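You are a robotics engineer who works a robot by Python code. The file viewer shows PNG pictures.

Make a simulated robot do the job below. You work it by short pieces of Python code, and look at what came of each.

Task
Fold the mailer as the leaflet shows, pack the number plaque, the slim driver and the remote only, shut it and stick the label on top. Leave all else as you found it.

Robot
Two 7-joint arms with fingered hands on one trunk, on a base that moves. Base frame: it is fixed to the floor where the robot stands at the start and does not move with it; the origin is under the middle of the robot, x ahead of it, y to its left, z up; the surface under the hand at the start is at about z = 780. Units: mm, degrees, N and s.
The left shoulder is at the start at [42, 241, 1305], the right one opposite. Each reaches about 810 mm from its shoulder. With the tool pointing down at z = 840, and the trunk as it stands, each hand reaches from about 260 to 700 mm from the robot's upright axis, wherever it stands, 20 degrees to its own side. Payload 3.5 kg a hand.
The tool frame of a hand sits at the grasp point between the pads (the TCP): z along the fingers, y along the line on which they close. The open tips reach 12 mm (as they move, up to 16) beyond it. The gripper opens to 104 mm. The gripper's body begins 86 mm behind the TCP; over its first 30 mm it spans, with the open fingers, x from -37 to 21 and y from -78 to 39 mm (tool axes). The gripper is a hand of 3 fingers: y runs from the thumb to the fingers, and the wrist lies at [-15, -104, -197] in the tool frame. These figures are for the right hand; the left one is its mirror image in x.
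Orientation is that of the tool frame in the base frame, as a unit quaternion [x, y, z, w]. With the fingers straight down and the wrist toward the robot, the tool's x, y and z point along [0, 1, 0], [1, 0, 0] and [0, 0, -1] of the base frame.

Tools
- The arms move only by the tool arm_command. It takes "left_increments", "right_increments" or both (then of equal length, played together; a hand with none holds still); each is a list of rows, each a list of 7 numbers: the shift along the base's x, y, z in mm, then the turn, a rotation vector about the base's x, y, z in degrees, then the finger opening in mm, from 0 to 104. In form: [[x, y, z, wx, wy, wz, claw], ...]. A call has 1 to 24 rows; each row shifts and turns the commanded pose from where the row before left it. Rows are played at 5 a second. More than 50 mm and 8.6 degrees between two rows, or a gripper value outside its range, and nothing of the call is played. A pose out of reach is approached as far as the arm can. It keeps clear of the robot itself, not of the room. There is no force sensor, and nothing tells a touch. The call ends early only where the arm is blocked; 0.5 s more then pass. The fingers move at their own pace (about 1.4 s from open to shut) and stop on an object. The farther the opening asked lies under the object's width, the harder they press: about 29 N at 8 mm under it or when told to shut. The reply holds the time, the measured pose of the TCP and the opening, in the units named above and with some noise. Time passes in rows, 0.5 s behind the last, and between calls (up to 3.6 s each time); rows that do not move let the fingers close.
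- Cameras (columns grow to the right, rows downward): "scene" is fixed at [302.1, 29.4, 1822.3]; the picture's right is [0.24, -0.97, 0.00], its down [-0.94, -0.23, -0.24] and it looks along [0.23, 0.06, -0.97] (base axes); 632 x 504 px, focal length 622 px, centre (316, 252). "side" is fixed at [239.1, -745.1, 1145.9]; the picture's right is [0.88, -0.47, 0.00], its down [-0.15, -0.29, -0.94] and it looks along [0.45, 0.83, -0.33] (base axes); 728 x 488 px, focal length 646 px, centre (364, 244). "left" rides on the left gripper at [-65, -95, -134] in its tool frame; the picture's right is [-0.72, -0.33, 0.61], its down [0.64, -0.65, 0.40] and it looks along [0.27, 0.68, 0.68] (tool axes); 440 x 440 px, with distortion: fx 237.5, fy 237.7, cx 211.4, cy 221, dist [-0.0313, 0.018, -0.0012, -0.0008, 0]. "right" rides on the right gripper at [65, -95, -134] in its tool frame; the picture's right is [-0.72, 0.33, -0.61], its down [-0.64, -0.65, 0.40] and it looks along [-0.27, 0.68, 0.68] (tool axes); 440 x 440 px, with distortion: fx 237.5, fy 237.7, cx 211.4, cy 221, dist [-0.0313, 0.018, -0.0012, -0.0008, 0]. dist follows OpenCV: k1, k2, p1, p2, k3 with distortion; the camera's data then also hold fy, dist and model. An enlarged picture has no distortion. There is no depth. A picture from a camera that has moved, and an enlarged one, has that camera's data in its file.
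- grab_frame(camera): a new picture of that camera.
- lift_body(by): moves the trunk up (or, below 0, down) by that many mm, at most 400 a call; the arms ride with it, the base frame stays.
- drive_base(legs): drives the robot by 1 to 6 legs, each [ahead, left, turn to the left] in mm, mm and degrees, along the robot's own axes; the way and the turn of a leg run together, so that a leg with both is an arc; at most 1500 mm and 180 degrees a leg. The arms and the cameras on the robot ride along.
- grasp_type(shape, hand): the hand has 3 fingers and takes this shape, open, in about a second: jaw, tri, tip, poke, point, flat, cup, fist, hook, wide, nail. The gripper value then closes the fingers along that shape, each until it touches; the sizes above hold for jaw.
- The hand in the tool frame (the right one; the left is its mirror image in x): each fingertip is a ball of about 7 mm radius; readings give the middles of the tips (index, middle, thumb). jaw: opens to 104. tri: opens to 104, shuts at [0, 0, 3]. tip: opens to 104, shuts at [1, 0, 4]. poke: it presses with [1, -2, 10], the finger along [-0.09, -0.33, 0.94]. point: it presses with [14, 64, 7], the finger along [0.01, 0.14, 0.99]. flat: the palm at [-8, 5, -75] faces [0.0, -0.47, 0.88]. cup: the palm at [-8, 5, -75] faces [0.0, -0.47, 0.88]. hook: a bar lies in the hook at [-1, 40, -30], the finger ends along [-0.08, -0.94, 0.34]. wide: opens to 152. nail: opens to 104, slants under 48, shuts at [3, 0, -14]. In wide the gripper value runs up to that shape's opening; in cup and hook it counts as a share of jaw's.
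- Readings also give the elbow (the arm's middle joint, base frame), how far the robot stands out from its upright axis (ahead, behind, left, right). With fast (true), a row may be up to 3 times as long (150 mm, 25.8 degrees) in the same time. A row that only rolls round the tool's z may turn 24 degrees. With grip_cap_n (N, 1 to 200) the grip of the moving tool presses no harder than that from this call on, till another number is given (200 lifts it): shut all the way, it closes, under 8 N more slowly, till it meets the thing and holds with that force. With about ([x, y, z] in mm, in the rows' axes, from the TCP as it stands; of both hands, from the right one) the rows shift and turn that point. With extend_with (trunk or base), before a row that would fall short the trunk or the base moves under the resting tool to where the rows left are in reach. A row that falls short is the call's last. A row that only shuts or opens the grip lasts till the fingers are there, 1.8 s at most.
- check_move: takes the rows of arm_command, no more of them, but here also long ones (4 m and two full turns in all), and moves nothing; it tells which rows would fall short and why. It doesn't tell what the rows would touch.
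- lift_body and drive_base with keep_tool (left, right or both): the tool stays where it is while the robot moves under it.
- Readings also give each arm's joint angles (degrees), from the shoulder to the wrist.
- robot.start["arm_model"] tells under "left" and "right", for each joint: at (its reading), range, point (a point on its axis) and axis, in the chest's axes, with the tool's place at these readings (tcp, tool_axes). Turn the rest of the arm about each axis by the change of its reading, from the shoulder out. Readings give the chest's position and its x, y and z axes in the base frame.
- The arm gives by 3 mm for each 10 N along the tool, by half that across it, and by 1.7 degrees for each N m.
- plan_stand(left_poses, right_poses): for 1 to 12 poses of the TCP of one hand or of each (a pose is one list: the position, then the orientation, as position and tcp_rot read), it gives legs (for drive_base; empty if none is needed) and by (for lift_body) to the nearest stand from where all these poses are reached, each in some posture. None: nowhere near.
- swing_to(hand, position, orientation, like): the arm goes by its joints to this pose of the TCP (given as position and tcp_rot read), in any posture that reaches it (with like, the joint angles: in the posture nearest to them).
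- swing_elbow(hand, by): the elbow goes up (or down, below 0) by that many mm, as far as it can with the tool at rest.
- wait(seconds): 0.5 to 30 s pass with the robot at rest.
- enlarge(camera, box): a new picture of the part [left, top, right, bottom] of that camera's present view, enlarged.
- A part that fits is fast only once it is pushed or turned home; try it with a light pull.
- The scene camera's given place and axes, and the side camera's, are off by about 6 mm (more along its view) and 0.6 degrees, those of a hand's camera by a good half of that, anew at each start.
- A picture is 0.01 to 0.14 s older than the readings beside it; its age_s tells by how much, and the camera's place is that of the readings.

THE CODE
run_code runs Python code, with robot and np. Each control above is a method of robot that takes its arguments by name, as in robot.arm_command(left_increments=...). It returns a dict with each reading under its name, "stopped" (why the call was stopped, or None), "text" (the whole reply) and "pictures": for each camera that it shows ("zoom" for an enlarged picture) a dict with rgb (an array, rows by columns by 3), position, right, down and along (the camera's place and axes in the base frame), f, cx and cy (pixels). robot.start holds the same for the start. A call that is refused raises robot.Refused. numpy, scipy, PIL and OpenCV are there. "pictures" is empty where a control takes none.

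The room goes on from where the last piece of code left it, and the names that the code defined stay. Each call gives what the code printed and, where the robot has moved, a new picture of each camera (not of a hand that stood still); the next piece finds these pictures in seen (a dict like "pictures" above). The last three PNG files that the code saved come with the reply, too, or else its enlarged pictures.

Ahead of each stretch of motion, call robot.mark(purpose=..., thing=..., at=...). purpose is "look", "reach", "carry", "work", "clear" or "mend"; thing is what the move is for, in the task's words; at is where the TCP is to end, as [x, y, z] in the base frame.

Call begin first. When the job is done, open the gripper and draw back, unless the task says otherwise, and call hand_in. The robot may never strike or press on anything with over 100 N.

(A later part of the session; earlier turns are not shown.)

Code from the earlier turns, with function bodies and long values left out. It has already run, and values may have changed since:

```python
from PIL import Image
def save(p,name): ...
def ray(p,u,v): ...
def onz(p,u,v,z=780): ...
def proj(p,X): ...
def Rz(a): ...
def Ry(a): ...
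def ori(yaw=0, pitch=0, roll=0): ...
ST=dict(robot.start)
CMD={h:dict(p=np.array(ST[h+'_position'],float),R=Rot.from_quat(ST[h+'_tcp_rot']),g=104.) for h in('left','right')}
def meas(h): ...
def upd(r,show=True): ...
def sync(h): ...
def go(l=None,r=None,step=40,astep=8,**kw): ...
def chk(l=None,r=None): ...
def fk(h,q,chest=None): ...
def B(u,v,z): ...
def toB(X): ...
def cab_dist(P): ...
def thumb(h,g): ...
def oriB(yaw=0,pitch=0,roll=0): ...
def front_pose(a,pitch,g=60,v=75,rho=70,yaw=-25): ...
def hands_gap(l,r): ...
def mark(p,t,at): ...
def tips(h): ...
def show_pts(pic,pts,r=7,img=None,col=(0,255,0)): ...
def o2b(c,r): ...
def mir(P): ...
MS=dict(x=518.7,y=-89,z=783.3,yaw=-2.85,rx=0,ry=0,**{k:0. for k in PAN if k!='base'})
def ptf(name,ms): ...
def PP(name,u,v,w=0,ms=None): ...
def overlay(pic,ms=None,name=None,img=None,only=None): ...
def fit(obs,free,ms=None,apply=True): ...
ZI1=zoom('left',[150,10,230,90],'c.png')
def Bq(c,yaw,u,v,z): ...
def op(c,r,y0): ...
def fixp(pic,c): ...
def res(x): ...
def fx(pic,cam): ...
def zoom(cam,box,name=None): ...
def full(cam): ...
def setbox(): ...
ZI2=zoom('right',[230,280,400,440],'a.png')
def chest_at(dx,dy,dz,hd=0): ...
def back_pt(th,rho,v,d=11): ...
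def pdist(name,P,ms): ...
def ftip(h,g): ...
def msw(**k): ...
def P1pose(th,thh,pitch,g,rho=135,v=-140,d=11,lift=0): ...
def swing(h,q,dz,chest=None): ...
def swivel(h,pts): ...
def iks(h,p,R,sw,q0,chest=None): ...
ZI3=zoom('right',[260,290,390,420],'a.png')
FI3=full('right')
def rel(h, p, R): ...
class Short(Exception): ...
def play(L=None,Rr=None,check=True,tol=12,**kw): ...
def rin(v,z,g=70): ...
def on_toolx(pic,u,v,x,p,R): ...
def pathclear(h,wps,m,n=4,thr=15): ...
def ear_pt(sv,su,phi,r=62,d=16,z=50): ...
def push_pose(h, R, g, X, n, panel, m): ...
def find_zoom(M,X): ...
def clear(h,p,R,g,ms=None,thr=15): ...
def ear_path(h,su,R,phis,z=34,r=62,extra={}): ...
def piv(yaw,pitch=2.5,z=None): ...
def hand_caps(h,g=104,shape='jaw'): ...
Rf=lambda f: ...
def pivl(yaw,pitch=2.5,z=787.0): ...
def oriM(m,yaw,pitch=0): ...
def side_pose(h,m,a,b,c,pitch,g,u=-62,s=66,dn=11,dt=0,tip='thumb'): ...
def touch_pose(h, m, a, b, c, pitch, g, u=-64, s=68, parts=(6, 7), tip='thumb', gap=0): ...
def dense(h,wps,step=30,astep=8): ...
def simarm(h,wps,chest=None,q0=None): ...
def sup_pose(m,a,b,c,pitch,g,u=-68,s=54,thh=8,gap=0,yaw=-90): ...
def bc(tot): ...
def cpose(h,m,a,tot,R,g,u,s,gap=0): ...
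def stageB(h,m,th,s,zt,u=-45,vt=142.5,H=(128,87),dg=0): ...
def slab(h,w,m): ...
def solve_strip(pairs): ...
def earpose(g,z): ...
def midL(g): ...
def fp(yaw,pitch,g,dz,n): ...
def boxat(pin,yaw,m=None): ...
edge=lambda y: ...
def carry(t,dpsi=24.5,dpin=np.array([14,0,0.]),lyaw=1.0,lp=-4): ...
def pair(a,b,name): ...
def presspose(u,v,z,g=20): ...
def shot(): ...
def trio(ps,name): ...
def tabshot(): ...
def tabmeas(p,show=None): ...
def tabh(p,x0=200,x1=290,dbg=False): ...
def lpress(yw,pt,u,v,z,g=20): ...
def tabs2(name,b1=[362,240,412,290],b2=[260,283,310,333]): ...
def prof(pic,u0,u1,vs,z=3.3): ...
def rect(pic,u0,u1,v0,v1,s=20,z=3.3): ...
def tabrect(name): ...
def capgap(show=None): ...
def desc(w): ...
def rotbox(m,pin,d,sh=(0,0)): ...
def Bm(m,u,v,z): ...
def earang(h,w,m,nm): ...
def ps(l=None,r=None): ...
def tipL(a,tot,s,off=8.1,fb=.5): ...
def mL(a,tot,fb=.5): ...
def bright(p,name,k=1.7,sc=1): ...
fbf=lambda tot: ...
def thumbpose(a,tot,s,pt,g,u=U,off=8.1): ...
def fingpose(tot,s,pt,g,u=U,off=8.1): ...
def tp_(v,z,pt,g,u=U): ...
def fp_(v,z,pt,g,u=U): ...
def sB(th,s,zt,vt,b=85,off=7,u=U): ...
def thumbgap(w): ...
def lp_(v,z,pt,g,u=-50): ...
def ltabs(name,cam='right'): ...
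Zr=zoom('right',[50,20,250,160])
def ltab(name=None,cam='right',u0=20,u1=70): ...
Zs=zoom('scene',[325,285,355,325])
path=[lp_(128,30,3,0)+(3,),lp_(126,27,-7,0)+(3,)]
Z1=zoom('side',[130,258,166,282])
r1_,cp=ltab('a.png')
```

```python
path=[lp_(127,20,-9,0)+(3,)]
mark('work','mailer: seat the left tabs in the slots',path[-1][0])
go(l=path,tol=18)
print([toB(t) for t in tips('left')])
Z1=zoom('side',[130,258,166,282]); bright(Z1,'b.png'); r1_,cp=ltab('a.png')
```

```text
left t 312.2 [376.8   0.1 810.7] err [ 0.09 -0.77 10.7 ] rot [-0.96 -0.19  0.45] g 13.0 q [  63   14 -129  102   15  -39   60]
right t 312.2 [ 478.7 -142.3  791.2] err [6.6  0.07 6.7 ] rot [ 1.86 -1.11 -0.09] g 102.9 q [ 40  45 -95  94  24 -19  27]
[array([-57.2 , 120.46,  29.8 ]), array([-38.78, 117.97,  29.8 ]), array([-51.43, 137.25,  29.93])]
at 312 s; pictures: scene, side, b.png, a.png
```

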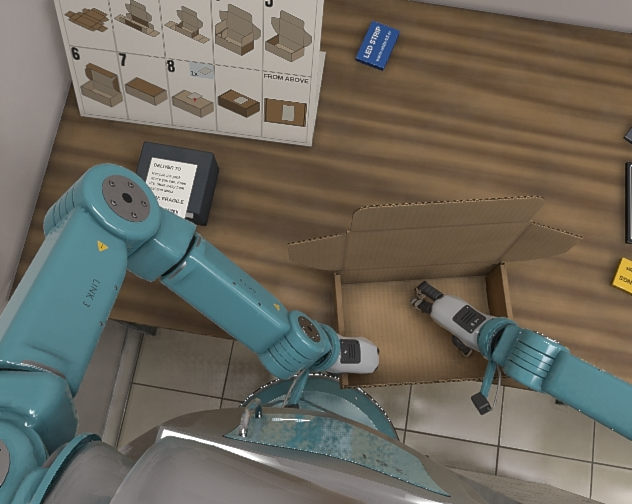

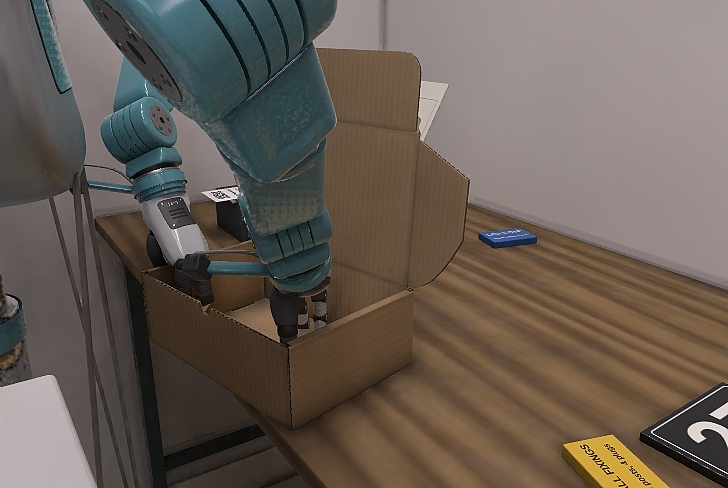

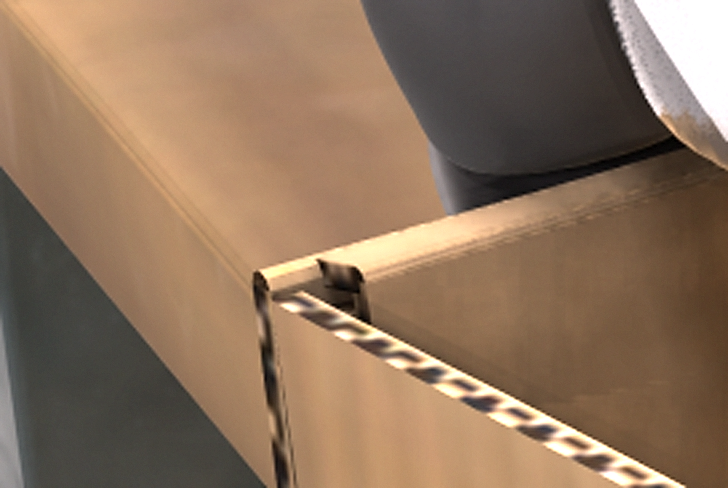

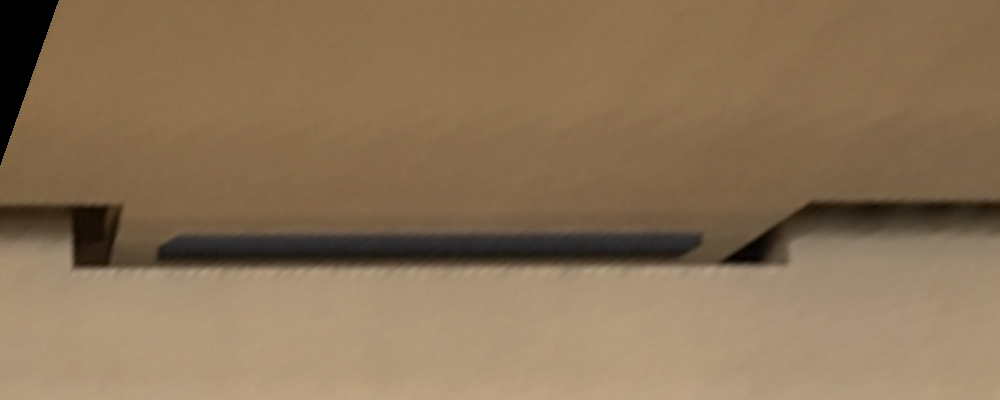

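```python
P=full('right'); c=proj(P,B(45,-125,3.3)); print(c); Z=zoom('right',[int(c[0]-28),int(c[1]-28),int(c[0]+28),int(c[1]+28)]); r=rect(Z,20,70,-134,-116,s=20)
Image.fromarray((255*(np.clip(r/130,0,1))**0.8).astype(np.uint8)).save('a.png')
Fd=full('side'); c=proj(Fd,B(-88,-133,91)); bright(zoom('side',[int(c[0]-14),int(c[1]-12),int(c[0]+16),int(c[1]+8)]),'b.png')
c=proj(Fd,B(88,-133,91)); bright(zoom('side',[int(c[0]-20),int(c[1]-12),int(c[0]+10),int(c[1]+8)]),'c.png')
```

```text
[276.87 359.47]
at 312 s; pictures: a.png, b.png, c.png
```

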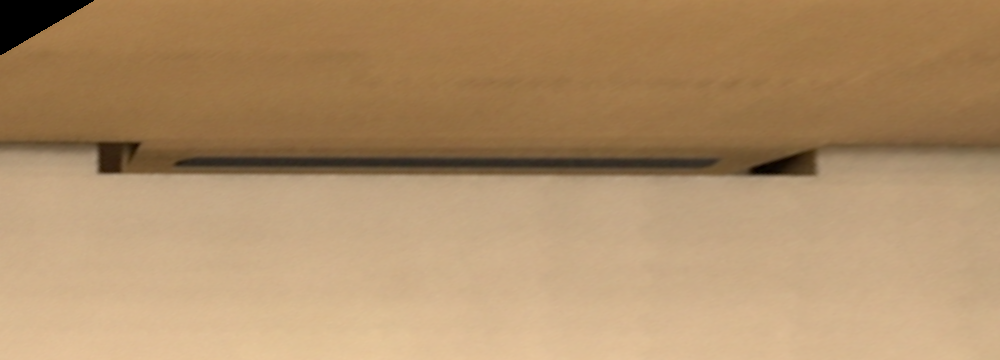

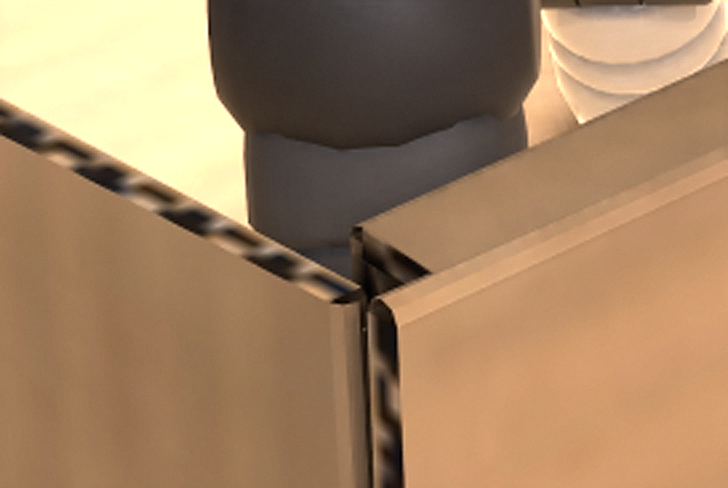

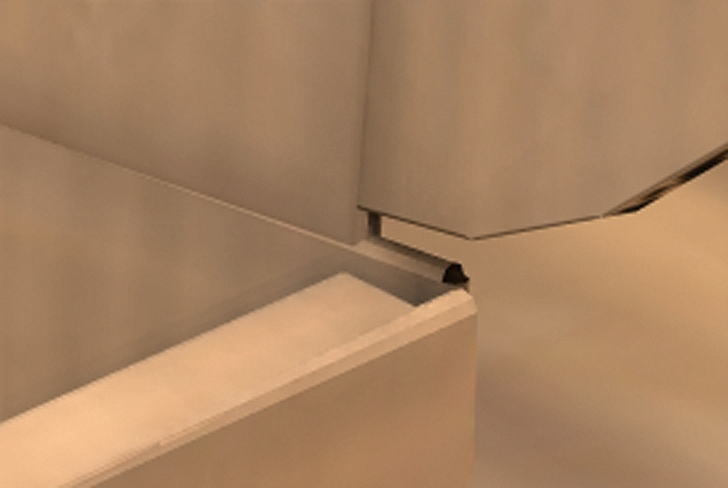

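```python
MS.update(sideL=90,stripL=82,innerL=98,earFL=90,earBL=90); m=dict(MS)
pl0=Bm(m,-50,129,31.5); RL=oriM(m,-90,-5)
pinL=Bm(m,-49,129,30)
mt=dict(m); mt.update(x=540,y=-10,yaw=5.0)
pl1=Bm(mt,-50,129,31.5); RL1=oriM(mt,-90,-5)
Rout=[(CMD['right']['p']+[3,0,45],None,104,2),(Bm(m,2,-52,128),oriM(m,44,-2),104,2),(np.array([500,-290,960.]),ori(70,-2),104)]
Lc=[(pl0,RL,0,2),(pl0,RL,0,3),(pl0*.85+pl1*.15,ori(-90+15.8,-5),0,2),(pl0*.12+pl1*.88,ori(-90+6.5,-5),0,5),(pl1,RL1,0,2)]
pathclear('right',[(Rout[0][0],CMD['right']['R'],104)]+Rout[1:],m,thr=12); simarm('right',Rout); simarm('left',Lc); print(clear('left',pl1,RL1,0,mt,0))
mark('carry','mailer: slide it fully onto the table',pl1)
go(l=Lc,r=Rout,tol=18)
Za=zoom('scene',[230,120,590,400],'a.png'); Zb=zoom('side',[130,170,470,410],'b.png')
```

```text
[ -2. -39.  16.] TABLETOP/i3 4 base/i3+0 base/m3+0 base/t3+3 table/i3 4
   [ -1. -39.  27.] TABLETOP/i3 15 base/i3+12 base/m3+12
right [ 475.1  -142.37  829.5 ] res 0.0 [ 45  48 -96 103  27 -27  27] elbow [ 330.8  -445.43 1182.85] cab 146
right [ 480.61 -153.89  908.  ] res 0.0 [  61   55 -104  116   44  -31   17] elbow [ 345.86 -471.16 1241.83] cab 178
right [ 500. -290.  960.] res 0.2 [  80   73 -114  110  105  -31  -52] elbow [ 288.58 -520.87 1313.83] cab 228
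left [376.1    2.77 811.5 ] res 0.0 [  61   17 -128  103   10  -37   61] elbow [ 425.71  308.95 1180.36] cab 396
left [376.1    2.77 811.5 ] res 0.0 [  61   17 -128  103   10  -37   61] elbow [ 425.71  308.95 1180.36] cab 396
left [391.53  19.48 811.5 ] res 0.0 [  64   19 -130  102   11  -32   59] elbow [ 431.13  319.15 1193.25] cab 417
left [466.61 100.79 811.5 ] res 0.0 [  77   23 -142   93   16   -6   52] elbow [ 451.03  341.98 1250.43] cab 444
left [478.95 114.15 811.5 ] res 0.0 [  79   23 -144   90   16   -2   52] elbow [ 453.25  342.19 1257.06] cab 542
innerL/i3-_8 innerL/m3-_8 earFL/t3-_6 sideL/t3-_6 sideL/t2-_6 earFL/t2-_6
left t 316.1 [479.  113.2 812.8] err [ 0.05 -0.95  1.3 ] rot [-1.1  -0.05  0.39] g 12.1 q [  78   24 -142   90   16   -1   51]
right t 316.1 [ 500.2 -290.1  958.9] err [ 0.2 -0.1 -1.1] rot [ 0.44  0.38 -0.29] g 103.2 q [  81   73 -115  110  106  -30  -53]
at 316 s; pictures: scene, right, left, side, a.png, b.png
```

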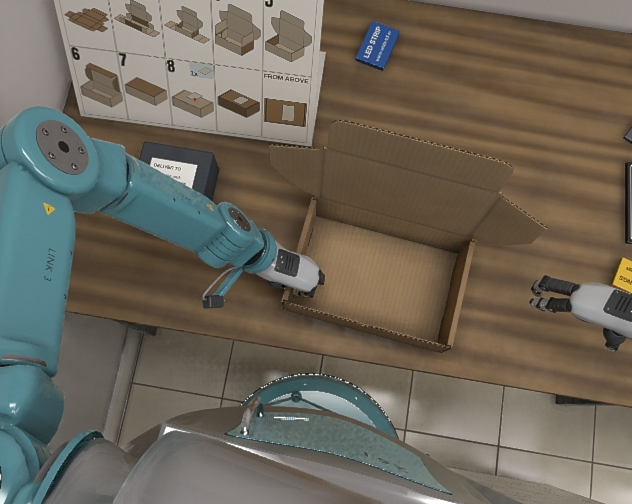

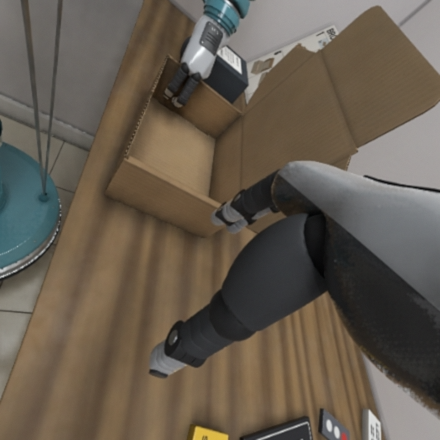

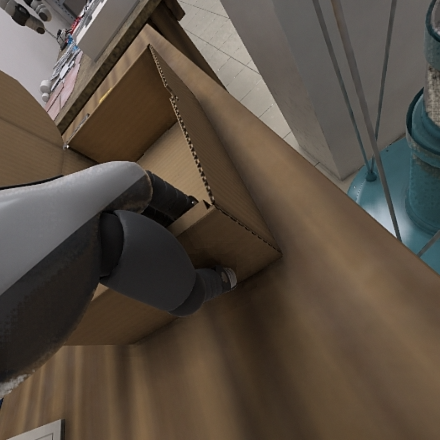

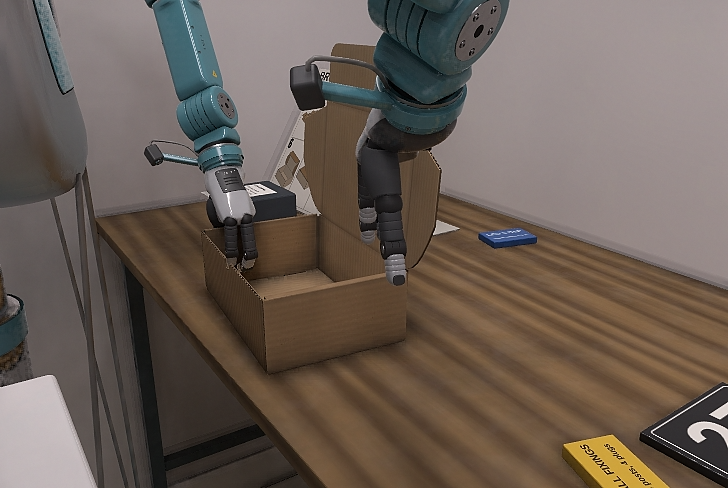

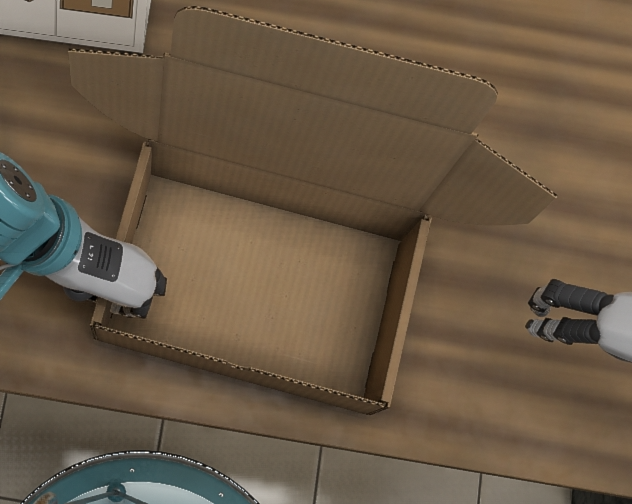

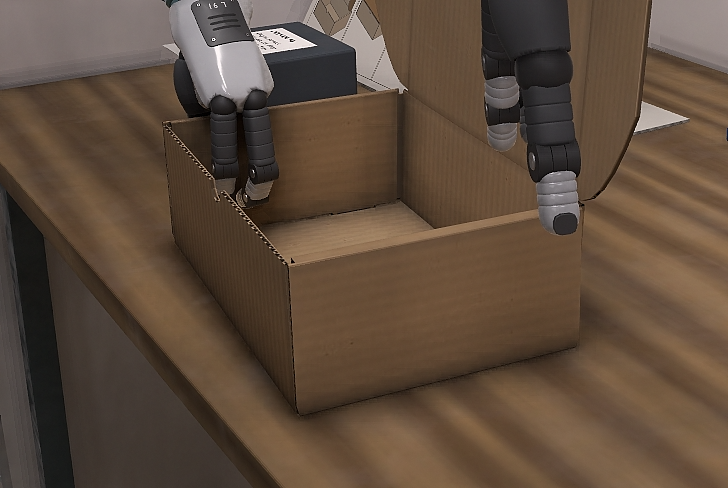

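```python
obs=[(Za,(92,323),('base',-88,133.2,88)),(Za,(147,142),('base',88,133.2,88)),(Za,(430,217),('base',88,-133.2,88)),(Za,(388,407),('base',-88,-133.2,88)),(Za,(474,132),('lid',344,-122.5)),(Za,(166,55),('lid',344,122.5)),(Za,(69,52),('flapL',309,200.7)),(Za,(557,196),('flapR',309,-200.7)),
(Zb,(300,414),('base',-88,-134,-2)),(Zb,(578,346),('base',88,-134,-2)),(Zb,(290,265),('base',-88,-133.2,88)),(Zb,(164,123),('base',-88,133.2,88)),(Zb,(398,90),('base',88,133.2,88))]
MS.update(x=530,y=-10,yaw=-1); m=fit(obs,['x','y','yaw','lid','flapL','flapR']); setbox(); nv=Rz(m['yaw']).apply([0,1,0])
Zi=zoom('right',[170,370,400,440],'a.png'); Zj=zoom('side',[540,330,728,488],'b.png')
```

```text
{'x': 526.4, 'y': -19.1, 'yaw': -1.1, 'lid': -3.0, 'flapL': 1.2, 'flapR': 12.0} res mm [1.5  1.33 0.82 1.14 2.8  1.43 0.01 0.96 1.83 0.91 1.2  1.16 1.54]
at 316 s; pictures: a.png, b.png
```

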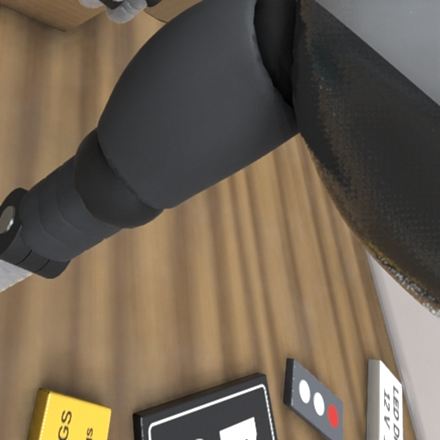

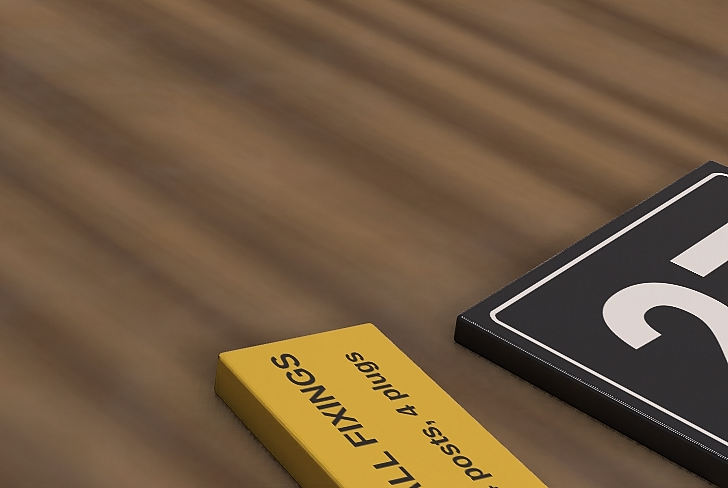

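```python
trio([ZI1,ZI2,ZI3],'a.png'); save(FI3,'b.png')
o=[x for x in ['ortho'] if x in globals()]
```

```text
at 316 s; pictures: a.png, b.png
```

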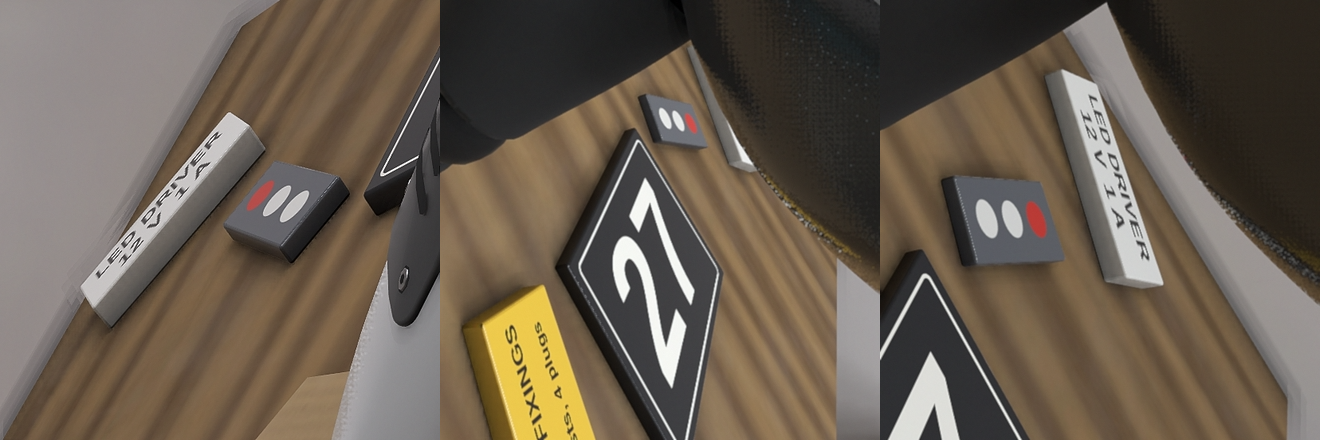

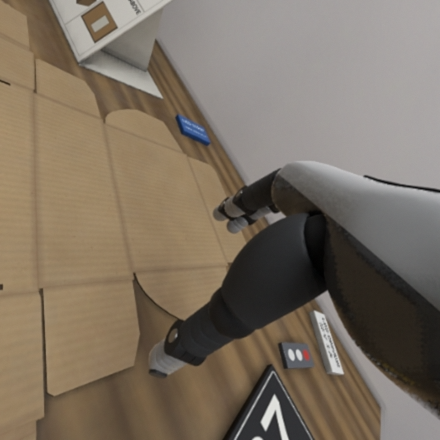

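```python
def chestat(x,y,hd,t):
    off=20.4-0.23*t; tilt=3.5-0.0275*t; Rb=Rz(hd); return (np.array([x,y,1307+t])+Rb.apply([off,0,0]),Rb*Ry(tilt))
_,_,pts=fk('right',ST['right_joint angles']); p_,R_=meas('right'); WR=R_.inv().apply(pts[5]-p_); print('wrist in tool',WR,'len',np.linalg.norm(pts[3]-pts[1]),np.linalg.norm(pts[5]-pts[3]))
PO={'plq':((772,-468,791),ori(97)),'plq2':((772,-468,791),ori(-83)),'rem':((915,-428,790),ori(65)),'drv':((1015,-449,793),ori(-32,10)),'drv0':((1015,-449,793),ori(-32,0)),
'b1':(B(8,-46,15),oriB(90)),'b1h':(B(8,-46,125),oriB(90)),'b2':(B(0,50,15),oriB(90)),'b2h':(B(0,50,125),oriB(90)),'b2y':(B(0,50,15),oriB(0,-10))}
for (x,y,hd) in((152.6,-2,20),(152.6,-2,35),(170,-50,20),(190,-65,10),(190,-65,20),(190,-65,30),(170,-65,30)):
    for t in(-100,-160,-220):
        cp,cR=chestat(x,y,hd,t); sh=cp+cR.apply([20,-240.5,0])
        print((x,y,hd,t),np.round(sh),{k:(int(np.linalg.norm(np.array(p)+R.apply(WR)-sh))) for k,(p,R) in PO.items()})
```

```text
wrist in tool [ -15.31 -104.1  -197.44] len 302.97928918142816 279.91183880508896
(152.6, -2, 20, -100) [ 294. -206. 1205.] {'plq': 658, 'plq2': 524, 'rem': 707, 'drv': 666, 'drv0': 689, 'b1': 331, 'b1h': 274, 'b2': 351, 'b2h': 298, 'b2y': 340}
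(152.6, -2, 20, -160) [ 307. -202. 1144.] {'plq': 634, 'plq2': 492, 'rem': 682, 'drv': 637, 'drv0': 662, 'b1': 285, 'b1h': 245, 'b2': 306, 'b2h': 269, 'b2y': 299}
(152.6, -2, 20, -220) [ 320. -197. 1084.] {'plq': 614, 'plq2': 466, 'rem': 662, 'drv': 613, 'drv0': 641, 'b1': 245, 'b1h': 229, 'b2': 268, 'b2h': 253, 'b2y': 266}
(152.6, -2, 35, -100) [ 342. -163. 1205.] {'plq': 649, 'plq2': 499, 'rem': 689, 'drv': 638, 'drv0': 661, 'b1': 294, 'b1h': 228, 'b2': 303, 'b2h': 240, 'b2y': 291}
(152.6, -2, 35, -160) [ 354. -155. 1144.] {'plq': 628, 'plq2': 470, 'rem': 668, 'drv': 611, 'drv0': 637, 'b1': 246, 'b1h': 198, 'b2': 254, 'b2h': 208, 'b2y': 243}
(152.6, -2, 35, -220) [ 365. -147. 1084.] {'plq': 613, 'plq2': 448, 'rem': 652, 'drv': 590, 'drv0': 618, 'b1': 204, 'b1h': 184, 'b2': 211, 'b2h': 191, 'b2y': 203}
(170, -50, 20, -100) [ 312. -254. 1205.] {'plq': 620, 'plq2': 496, 'rem': 671, 'drv': 639, 'drv0': 661, 'b1': 327, 'b1h': 270, 'b2': 360, 'b2h': 309, 'b2y': 366}
(170, -50, 20, -160) [ 325. -250. 1144.] {'plq': 593, 'plq2': 462, 'rem': 645, 'drv': 608, 'drv0': 633, 'b1': 280, 'b1h': 239, 'b2': 317, 'b2h': 281, 'b2y': 328}
(170, -50, 20, -220) [ 338. -245. 1084.] {'plq': 572, 'plq2': 434, 'rem': 624, 'drv': 583, 'drv0': 610, 'b1': 240, 'b1h': 223, 'b2': 281, 'b2h': 266, 'b2y': 298}
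(190, -65, 10, -100) [ 294. -291. 1205.] {'plq': 616, 'plq2': 505, 'rem': 672, 'drv': 649, 'drv0': 670, 'b1': 351, 'b1h': 298, 'b2': 391, 'b2h': 344, 'b2y': 401}
(190, -65, 10, -160) [ 308. -288. 1144.] {'plq': 587, 'plq2': 470, 'rem': 644, 'drv': 617, 'drv0': 641, 'b1': 307, 'b1h': 270, 'b2': 351, 'b2h': 319, 'b2y': 367}
(190, -65, 10, -220) [ 321. -286. 1084.] {'plq': 564, 'plq2': 441, 'rem': 621, 'drv': 590, 'drv0': 616, 'b1': 269, 'b1h': 254, 'b2': 318, 'b2h': 306, 'b2y': 341}
(190, -65, 20, -100) [ 332. -269. 1205.] {'plq': 596, 'plq2': 475, 'rem': 648, 'drv': 618, 'drv0': 639, 'b1': 318, 'b1h': 258, 'b2': 356, 'b2h': 304, 'b2y': 370}
(190, -65, 20, -160) [ 345. -265. 1144.] {'plq': 569, 'plq2': 440, 'rem': 621, 'drv': 586, 'drv0': 610, 'b1': 270, 'b1h': 227, 'b2': 313, 'b2h': 276, 'b2y': 333}
(190, -65, 20, -220) [ 358. -260. 1084.] {'plq': 548, 'plq2': 412, 'rem': 599, 'drv': 560, 'drv0': 587, 'b1': 228, 'b1h': 210, 'b2': 276, 'b2h': 262, 'b2y': 304}
(190, -65, 30, -100) [ 365. -242. 1205.] {'plq': 585, 'plq2': 453, 'rem': 632, 'drv': 594, 'drv0': 616, 'b1': 288, 'b1h': 220, 'b2': 322, 'b2h': 263, 'b2y': 338}
(190, -65, 30, -160) [ 377. -235. 1144.] {'plq': 561, 'plq2': 420, 'rem': 607, 'drv': 564, 'drv0': 588, 'b1': 236, 'b1h': 186, 'b2': 275, 'b2h': 233, 'b2y': 297}
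(190, -65, 30, -220) [ 389. -228. 1084.] {'plq': 542, 'plq2': 393, 'rem': 588, 'drv': 539, 'drv0': 566, 'b1': 191, 'b1h': 169, 'b2': 234, 'b2h': 217, 'b2y': 265}
(170, -65, 30, -100) [ 345. -242. 1205.] {'plq': 600, 'plq2': 470, 'rem': 648, 'drv': 612, 'drv0': 634, 'b1': 301, 'b1h': 237, 'b2': 334, 'b2h': 277, 'b2y': 344}
(170, -65, 30, -160) [ 357. -235. 1144.] {'plq': 576, 'plq2': 437, 'rem': 624, 'drv': 582, 'drv0': 607, 'b1': 251, 'b1h': 205, 'b2': 287, 'b2h': 248, 'b2y': 304}
(170, -65, 30, -220) [ 369. -228. 1084.] {'plq': 558, 'plq2': 411, 'rem': 605, 'drv': 558, 'drv0': 585, 'b1': 208, 'b1h': 188, 'b2': 248, 'b2h': 231, 'b2y': 271}
at 316 s; pictures: none, as the robot has not moved
```

```python
Fd=full('side'); cp=np.array(ST['chest position'])
for uv in((88,150),(86,100),(85,170),(60,195),(20,206),(1,207),(72,50),(62,0)):
    o,d=ray(Fd,*uv); t=((cp[:2]-o[:2])@d[:2])/(d[:2]@d[:2]); X=o+d*t; print(uv,np.round(X),'r',round(np.linalg.norm(X[:2]-cp[:2])))
Lrel=[(CMD['left']['p']+2*nv,oriB(-90,-3),42,3),(B(-50,131,75),oriB(-90,-2),46),(B(-50,135,118),oriB(-88,0),50),(np.array([430,255,965.]),ori(-70,0),60)]
pathclear('left',Lrel,m,thr=8); simarm('left',Lrel)
Rh_=[(np.array([640,-405,945.]),ori(60,0),104)]
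simarm('right',Rh_); chk(l=Lrel,r=Rh_);
```

```text
(88, 150) [ 299.  -11. 1019.] r 136
(86, 100) [ 304.  -13. 1071.] r 141
(85, 170) [293. -10. 997.] r 130
(60, 195) [266.  -4. 972.] r 102
(20, 206) [226.   1. 964.] r 62
(1, 207) [209.   2. 965.] r 45
(72, 50) [ 297.  -11. 1120.] r 134
(62, 0) [ 295.  -10. 1167.] r 132
   [-50. 133.  31.] innerL/m3-5 innerL/i3-6
   [-50. 133.  31.] innerL/m3-5 innerL/i3-6
   [-50. 134.  31.] innerL/m3-5 innerL/i3-5
   [-50. 134.  31.] innerL/i3-5 innerL/m3-5
   [-50. 133.  42.] innerL/i3-7 innerL/m3-7
left [478.99 116.15 811.5 ] res 2.3 [  79   22 -145   88   14    5   49] elbow [ 455.36  341.03 1257.82] cab 552
left [479.01 112.85 855.  ] res 16.8 [  87   25 -145   97   13    3   52] elbow [ 460.96  351.33 1295.12] cab 554
left [479.09 116.85 898.  ] res 21.9 [  93   29 -145  105   13    2   54] elbow [ 455.48  373.25 1328.  ] cab 564
left [430. 255. 965.] res 525.6 [ 168   70 -145  142   37   -6   25] elbow [ 235.36  519.37 1453.97] cab 590
right [ 640. -405.  945.] res 0.2 [  72   57 -101   59  139  -48  -85] elbow [ 356.51 -479.29 1277.27] cab 269
every row is in reach
left fingertips at the last pose, as now bent (base frame): [[425.0, 244.0, 965.0], [444.0, 248.0, 965.0], [427.0, 263.0, 965.0]]
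right fingertips at the last pose, as now bent (base frame): [[663.0, -356.0, 940.0], [680.0, -360.0, 940.0], [611.0, -457.0, 942.0]]
at 316 s; pictures: scene, side
```

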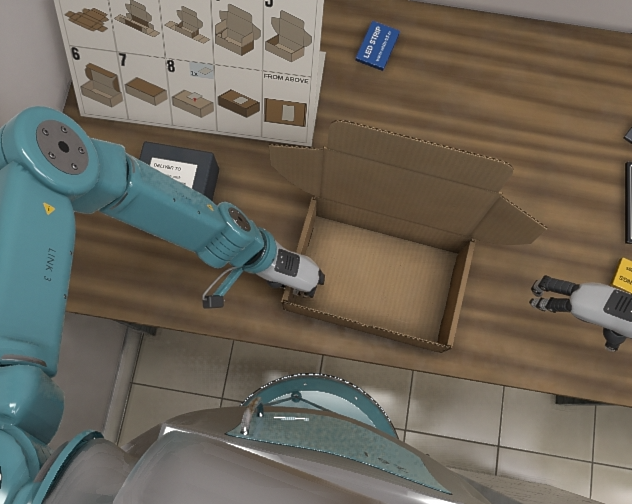

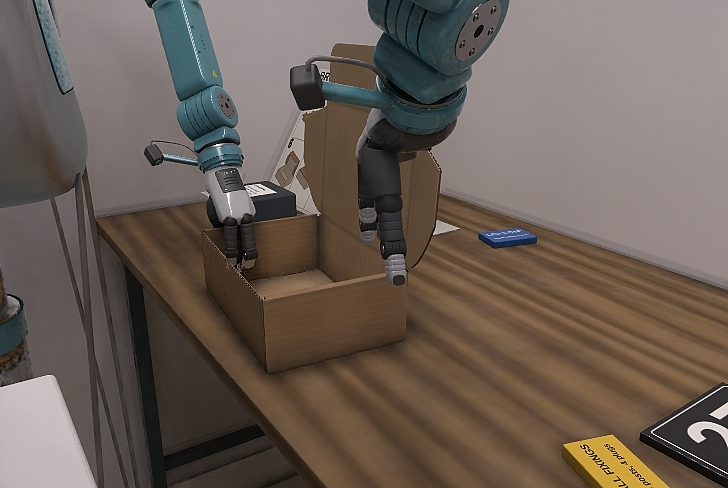

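```python
Lrel=[(CMD['left']['p']+0*nv,oriB(-90,-4),44,3),(B(-50,128,72),oriB(-86,-4),48),(B(-52,132,118),oriB(-78,-5),50),(np.array([450,215,950.]),ori(-45,-8),60)]
pathclear('left',Lrel,m,thr=5); simarm('left',Lrel)
mark('reach','number plaque (right hand); left hand clear of the mailer',Rh_[0][0])
go(l=Lrel,r=Rh_)
Fr=full('right'); r1_,cp=ltab('a.png',cam='left') if False else (None,None)
Fd=full('side'); c=proj(Fd,B(45,125,3.3)); bright(zoom('side',[int(c[0]-21),int(c[1]-14),int(c[0]+21),int(c[1]+14)]),'a.png'); c=proj(Fd,B(-86,131,90)); bright(zoom('side',[int(c[0]-18),int(c[1]-12),int(c[0]+18),int(c[1]+12)]),'b.png')
```

```text
left [478.95 114.15 811.5 ] res 10.8 [  80   21 -145   88   14    4   50] elbow [ 458.46  334.7  1260.48] cab 546
left [478.95 109.85 852.  ] res 12.2 [  86   24 -145   98   17   -2   53] elbow [ 462.23  347.17 1293.29] cab 546
left [477.03 113.89 898.  ] res 9.5 [  93   28 -145  110   22  -11   54] elbow [ 457.61  368.74 1327.73] cab 550
left [450. 215. 950.] res 0.0 [  98   58 -144  131   22  -34   64] elbow [ 360.63  486.64 1342.19] cab 568
left t 319.1 [449.9 213.  950.3] err [-0.1 -2.   0.3] rot [-0.56 -0.58  0.12] g 57.8 q [  91   63 -134  132   27  -37   54]
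right t 319.1 [ 641.1 -406.   943.6] err [ 1.1 -1.  -1.4] rot [ 0.32  0.75 -0.02] g 103.2 q [  73   57 -102   58  140  -49  -85]
at 319 s; pictures: scene, right, left, side, a.png, b.png
```

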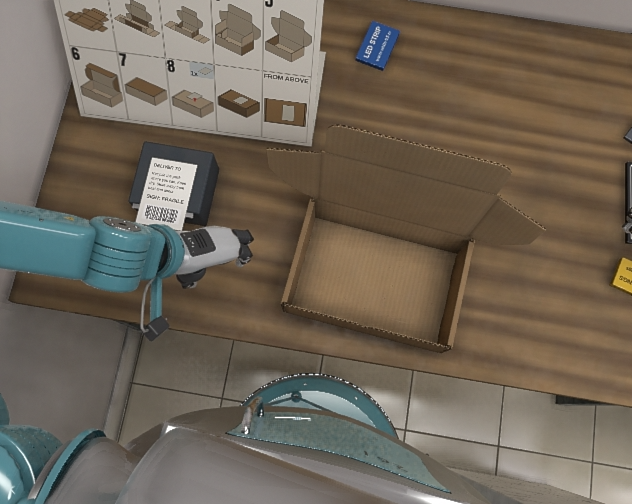

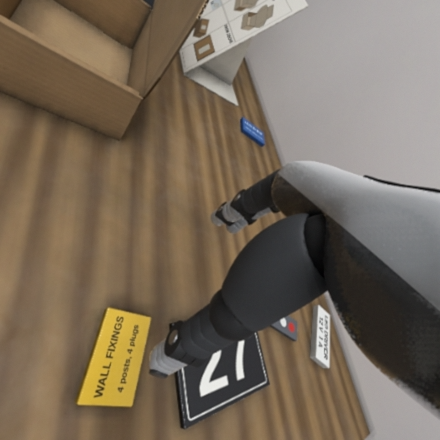

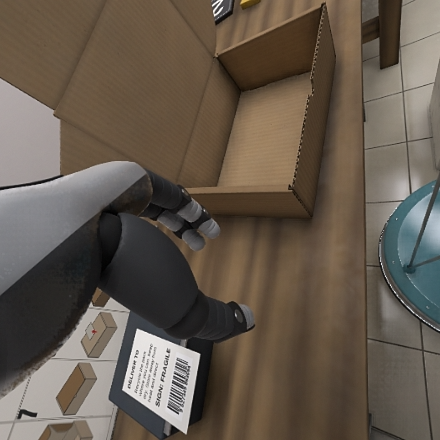

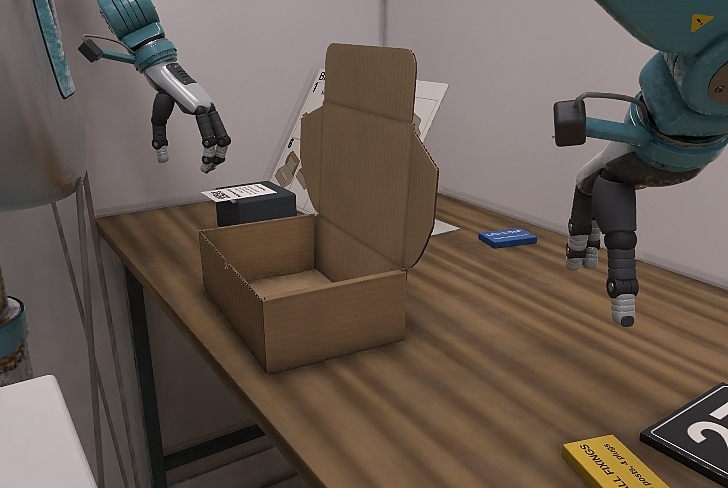

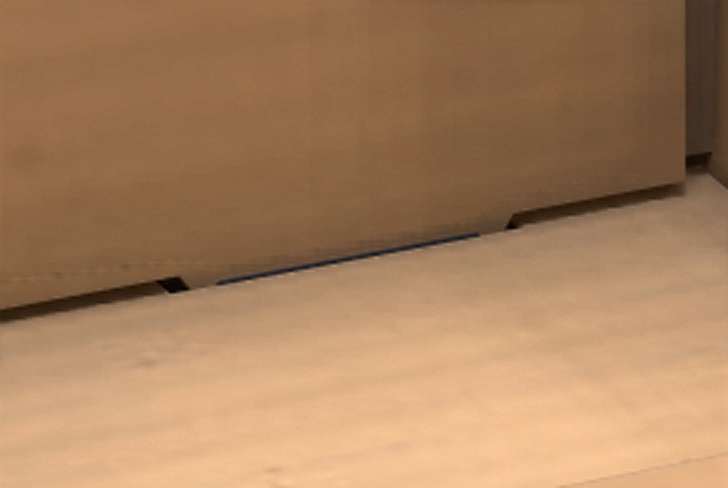

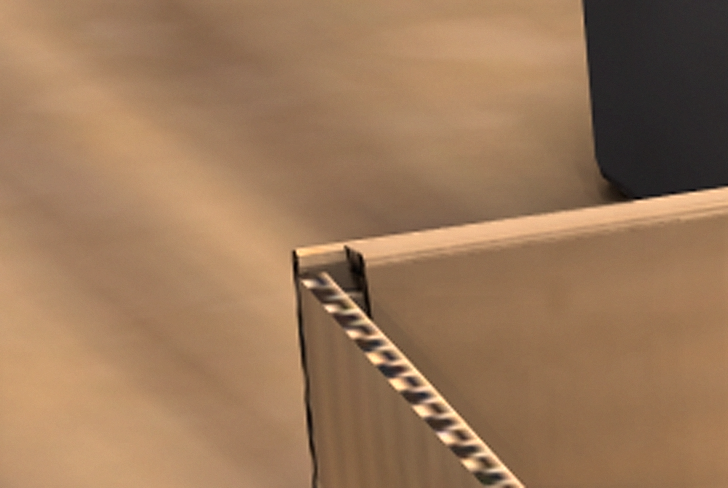

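```python
RP1=zoom('right',[165,315,285,435]); RP2=zoom('right',[265,295,345,375]); bright(RP1,'a.png',1.3,2); bright(RP2,'b.png',1.3,2)
LB1=zoom('left',[100,315,220,435]); bright(LB1,'c.png',1.0,2)
print(RP1['position'],LB1['position'])
```

```text
[ 541.44 -451.96 1075.38] [ 350.36  221.76 1095.27]
at 319 s; pictures: a.png, b.png, c.png
```

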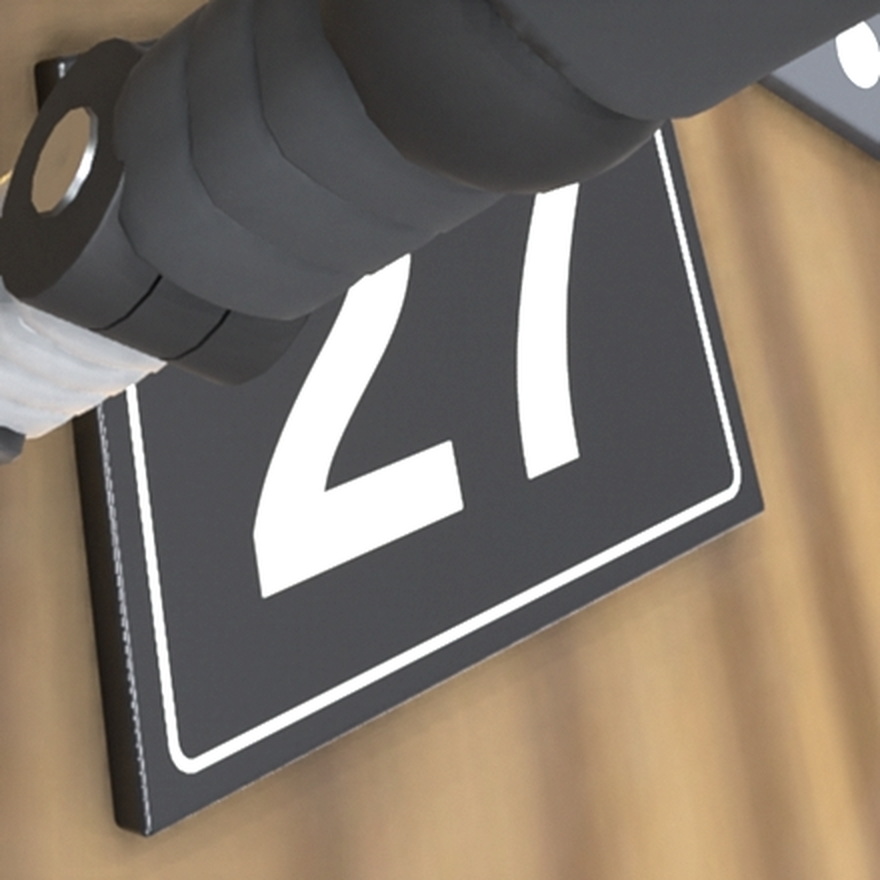

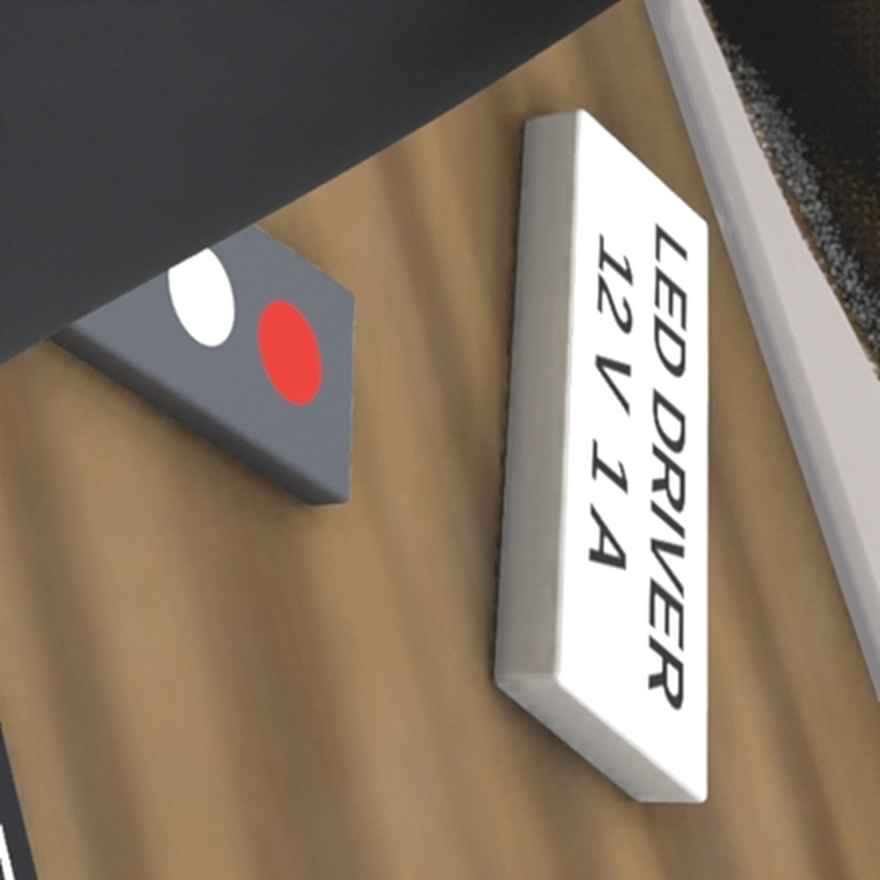

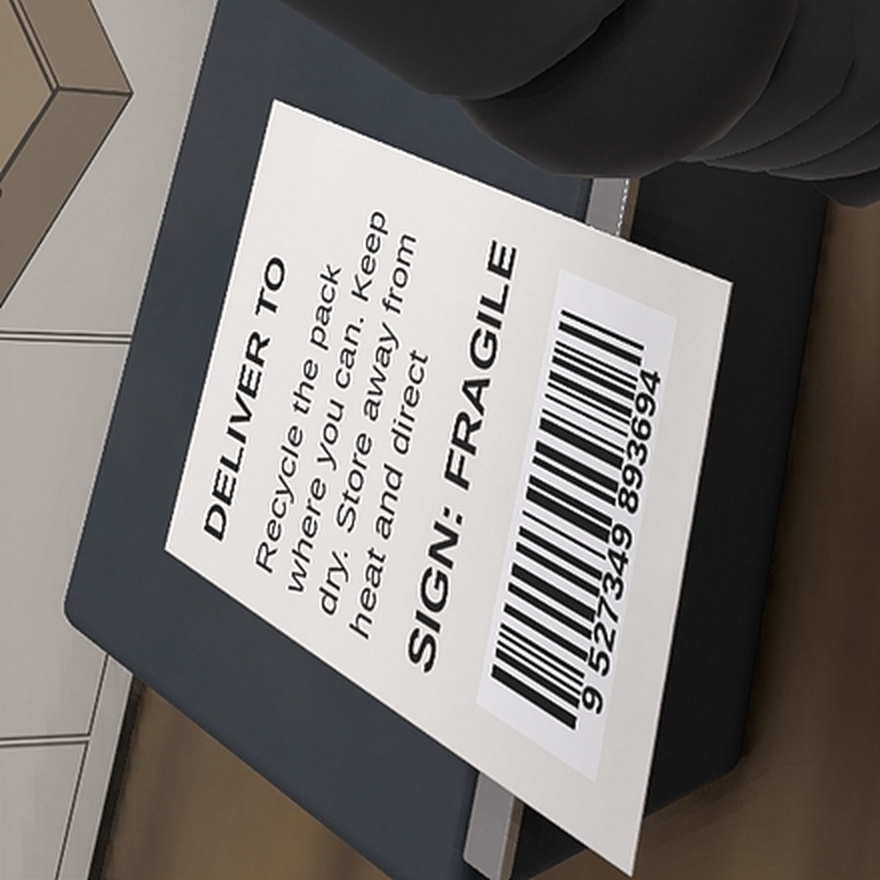

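```python
def vert(p,top,bot,s=2,z0=780):
    Bt=onz(p,bot[0]/s,bot[1]/s,z0); o,d=ray(p,top[0]/s,top[1]/s); t=((Bt[:2]-o[:2])@d[:2])/(d[:2]@d[:2]); return Bt,(o+d*t)[2]-z0
print('plaque',vert(RP1,(150,835),(118,824)),vert(RP1,(62,60),(35,66)))
print('driver',vert(RP2,(582,110),(526,120)),vert(RP2,(555,676),(496,682)),vert(RP2,(707,800),(640,800)))
print('remote',vert(RP2,(348,502),(308,504)))
def quad(p,pts,z,s=2):
    Q=np.array([onz(p,u/s,v/s,z) for u,v in pts]); print(np.round(Q[:,:2],1).tolist()); 
    for i in range(len(Q)-1): d=Q[i+1]-Q[i]; print('  len %.1f ang %.1f'%(np.linalg.norm(d),np.degrees(np.arctan2(d[1],d[0]))))
    return Q
Qp=quad(RP1,[(62,60),(150,835),(764,510)],791); print('c',(Qp[0]+Qp[2])/2)
Qd=quad(RP2,[(582,110),(708,224),(707,800),(555,676),(582,110)],798); print('c',Qd[:4].mean(0))
Qr=quad(RP2,[(255,225),(355,297),(348,502),(70,325)],791)
Ql=quad(LB1,[(274,99),(732,283),(633,877),(165,548),(274,99)],855); print('c',Ql[:4].mean(0))
Qr2=quad(ZI3,[(72,177),(161,180),(184,257),(90,264),(72,177)],791,s=1); print('c',Qr2[:4].mean(0))
```

```text
plaque (array([ 712.49, -533.21,  780.  ]), np.float64(9.358631878930169)) (array([ 698.3 , -425.14,  780.  ]), np.float64(9.8793161212609))
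driver (array([1049.47, -397.98,  780.  ]), np.float64(12.391708237814328)) (array([ 992.34, -491.21,  780.  ]), np.float64(11.455794559182209)) (array([1027.26, -512.62,  780.  ]), np.float64(12.556201730557405))
remote (array([ 950.41, -461.14,  780.  ]), np.float64(7.9136711989801825))
[[697.7, -425.3], [711.6, -532.6], [857.5, -513.6]]
  len 108.2 ang -82.6
  len 147.2 ang 7.4
c [ 777.61 -469.44  791.  ]
[[1039.4, -399.1], [1074.5, -420.2], [1017.9, -511.3], [982.0, -489.6], [1039.4, -399.1]]
  len 40.9 ang -31.0
  len 107.2 ang -121.8
  len 42.0 ang 148.9
  len 107.2 ang 57.6
c [1028.46 -455.03  798.  ]
[[937.3, -418.4], [961.2, -430.3], [946.0, -461.2], [884.6, -432.6]]
  len 26.7 ang -26.5
  len 34.4 ang -116.1
  len 67.8 ang 155.1
[[630.4, 314.3], [515.1, 305.8], [509.3, 382.7], [625.0, 391.2], [630.4, 314.3]]
  len 115.6 ang -175.8
  len 77.2 ang 94.3
  len 116.0 ang 4.2
  len 77.0 ang -86.0
c [569.98 348.49 855.  ]
[[887.8, -395.9], [962.2, -429.5], [945.8, -460.1], [869.9, -425.5], [887.8, -395.9]]
  len 81.6 ang -24.3
  len 34.7 ang -118.2
  len 83.4 ang 155.5
  len 34.6 ang 58.8
c [ 916.46 -427.75  791.  ]
at 319 s; pictures: none, as the robot has not moved
```

```python
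Qd=quad(RP2,[(582,110),(708,224),(707,800),(555,676),(582,110)],792.2); print('c',Qd[:4].mean(0))
Qp=quad(RP1,[(62,60),(150,835),(764,510)],789.6); print('c',(Qp[0]+Qp[2])/2)
mark('reach','number plaque, slim driver and remote: stand within reach',CMD['right']['p'])
r=robot.drive_base(legs=[[32.5,-72,25]],keep_tool='both'); upd(r)
print(ST['robot x, y, heading'],ST['chest position'],ST['stands out'],ST['left_elbow'],ST['right_elbow']); print([x for x in r['text'].split('\n') if x.split(':')[0] not in r])
```

```text
[[1049.8, -398.0], [1085.6, -419.5], [1027.9, -512.5], [991.2, -490.4], [1049.8, -398.0]]
  len 41.8 ang -31.0
  len 109.5 ang -121.8
  len 42.8 ang 148.9
  len 109.4 ang 57.6
c [1038.64 -455.09  792.2 ]
[[698.5, -425.2], [712.4, -533.0], [859.1, -513.9]]
  len 108.8 ang -82.6
  len 147.9 ang 7.4
c [ 778.78 -469.53  789.6 ]
left t 323.1 [445.3 217.9 951.4] err [-4.7  2.9  1.4] rot [-0.52 -0.61  0.88] g 57.8 q [ 101   38 -142  118   50  -19   33]
right t 323.1 [ 643.2 -399.   945. ] err [3.2 6.  0. ] rot [0.48 0.46 0.82] g 103.2 q [  63  102 -110  100  154  -23  -95]
[194.3, -60.1, 25.7] [208.6, -54.6, 1344.7] [390.0, 240.0, 488.0, 629.0] [273.4, 433.8, 1356.6] [430.9, -547.4, 1351.6]
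[]
at 323 s; pictures: scene, right, left, side
```

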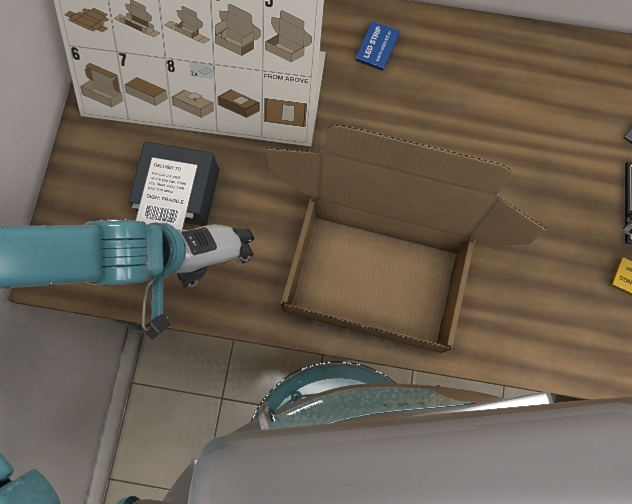

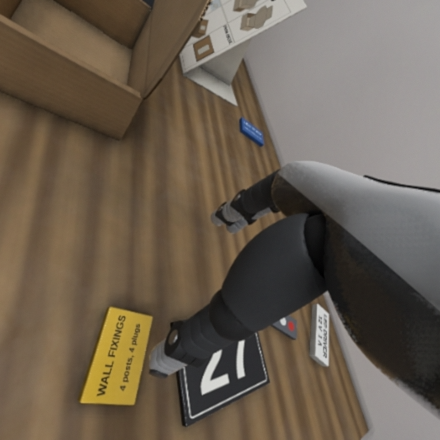

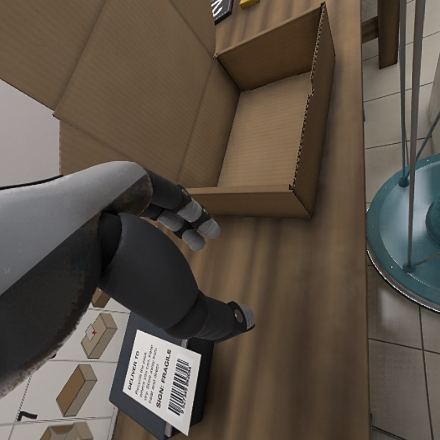

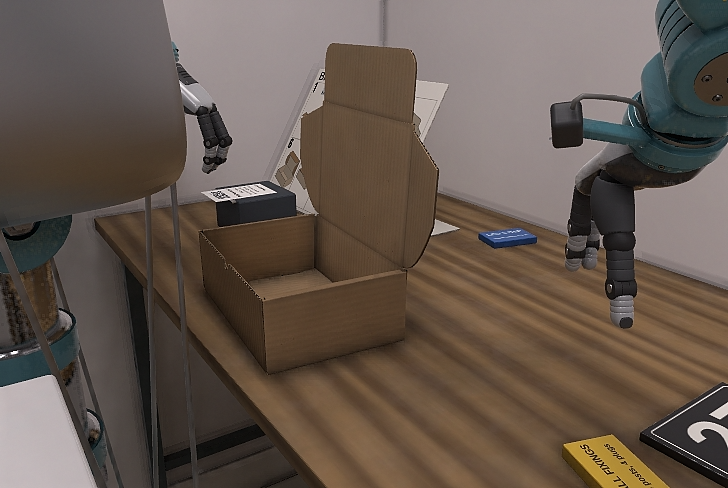

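```python
sync('left'); sync('right')
r=robot.lift_body(by=-140,keep_tool='both'); upd(r)
print(ST['robot x, y, heading'],ST['chest position'],ST['chest axes'],ST['stands out'],ST['left_elbow'],ST['right_elbow'],ST['trunk travel left (down, up)']); print([x for x in r['text'].split('\n') if x.split(':')[0] not in r])
Zl=zoom('left',[290,0,440,150]); bright(Zl,'a.png',1.2,2)
```

```text
left t 325.8 [446.7 216.8 951.4] err [ 1.4 -1.1  0. ] rot [0. 0. 0.] g 57.8 q [ 137   42 -147  136   80  -22   19]
right t 325.8 [ 643.9 -399.6  944.6] err [ 0.7 -0.6 -0.4] rot [0. 0. 0.] g 103.2 q [ 58 124 -85 116 144 -36 -77]
[194.3, -60.1, 25.7] [237.0, -42.3, 1203.9] [[0.8941, 0.4292, -0.1281], [-0.4328, 0.9015, 0.0], [0.1155, 0.0554, 0.9918]] [390.0, 240.0, 504.0, 632.0] [247.3, 439.9, 1335.4] [375.0, -537.1, 1298.4] [-299.0, 455.0]
[]
at 326 s; pictures: scene, side, a.png
```

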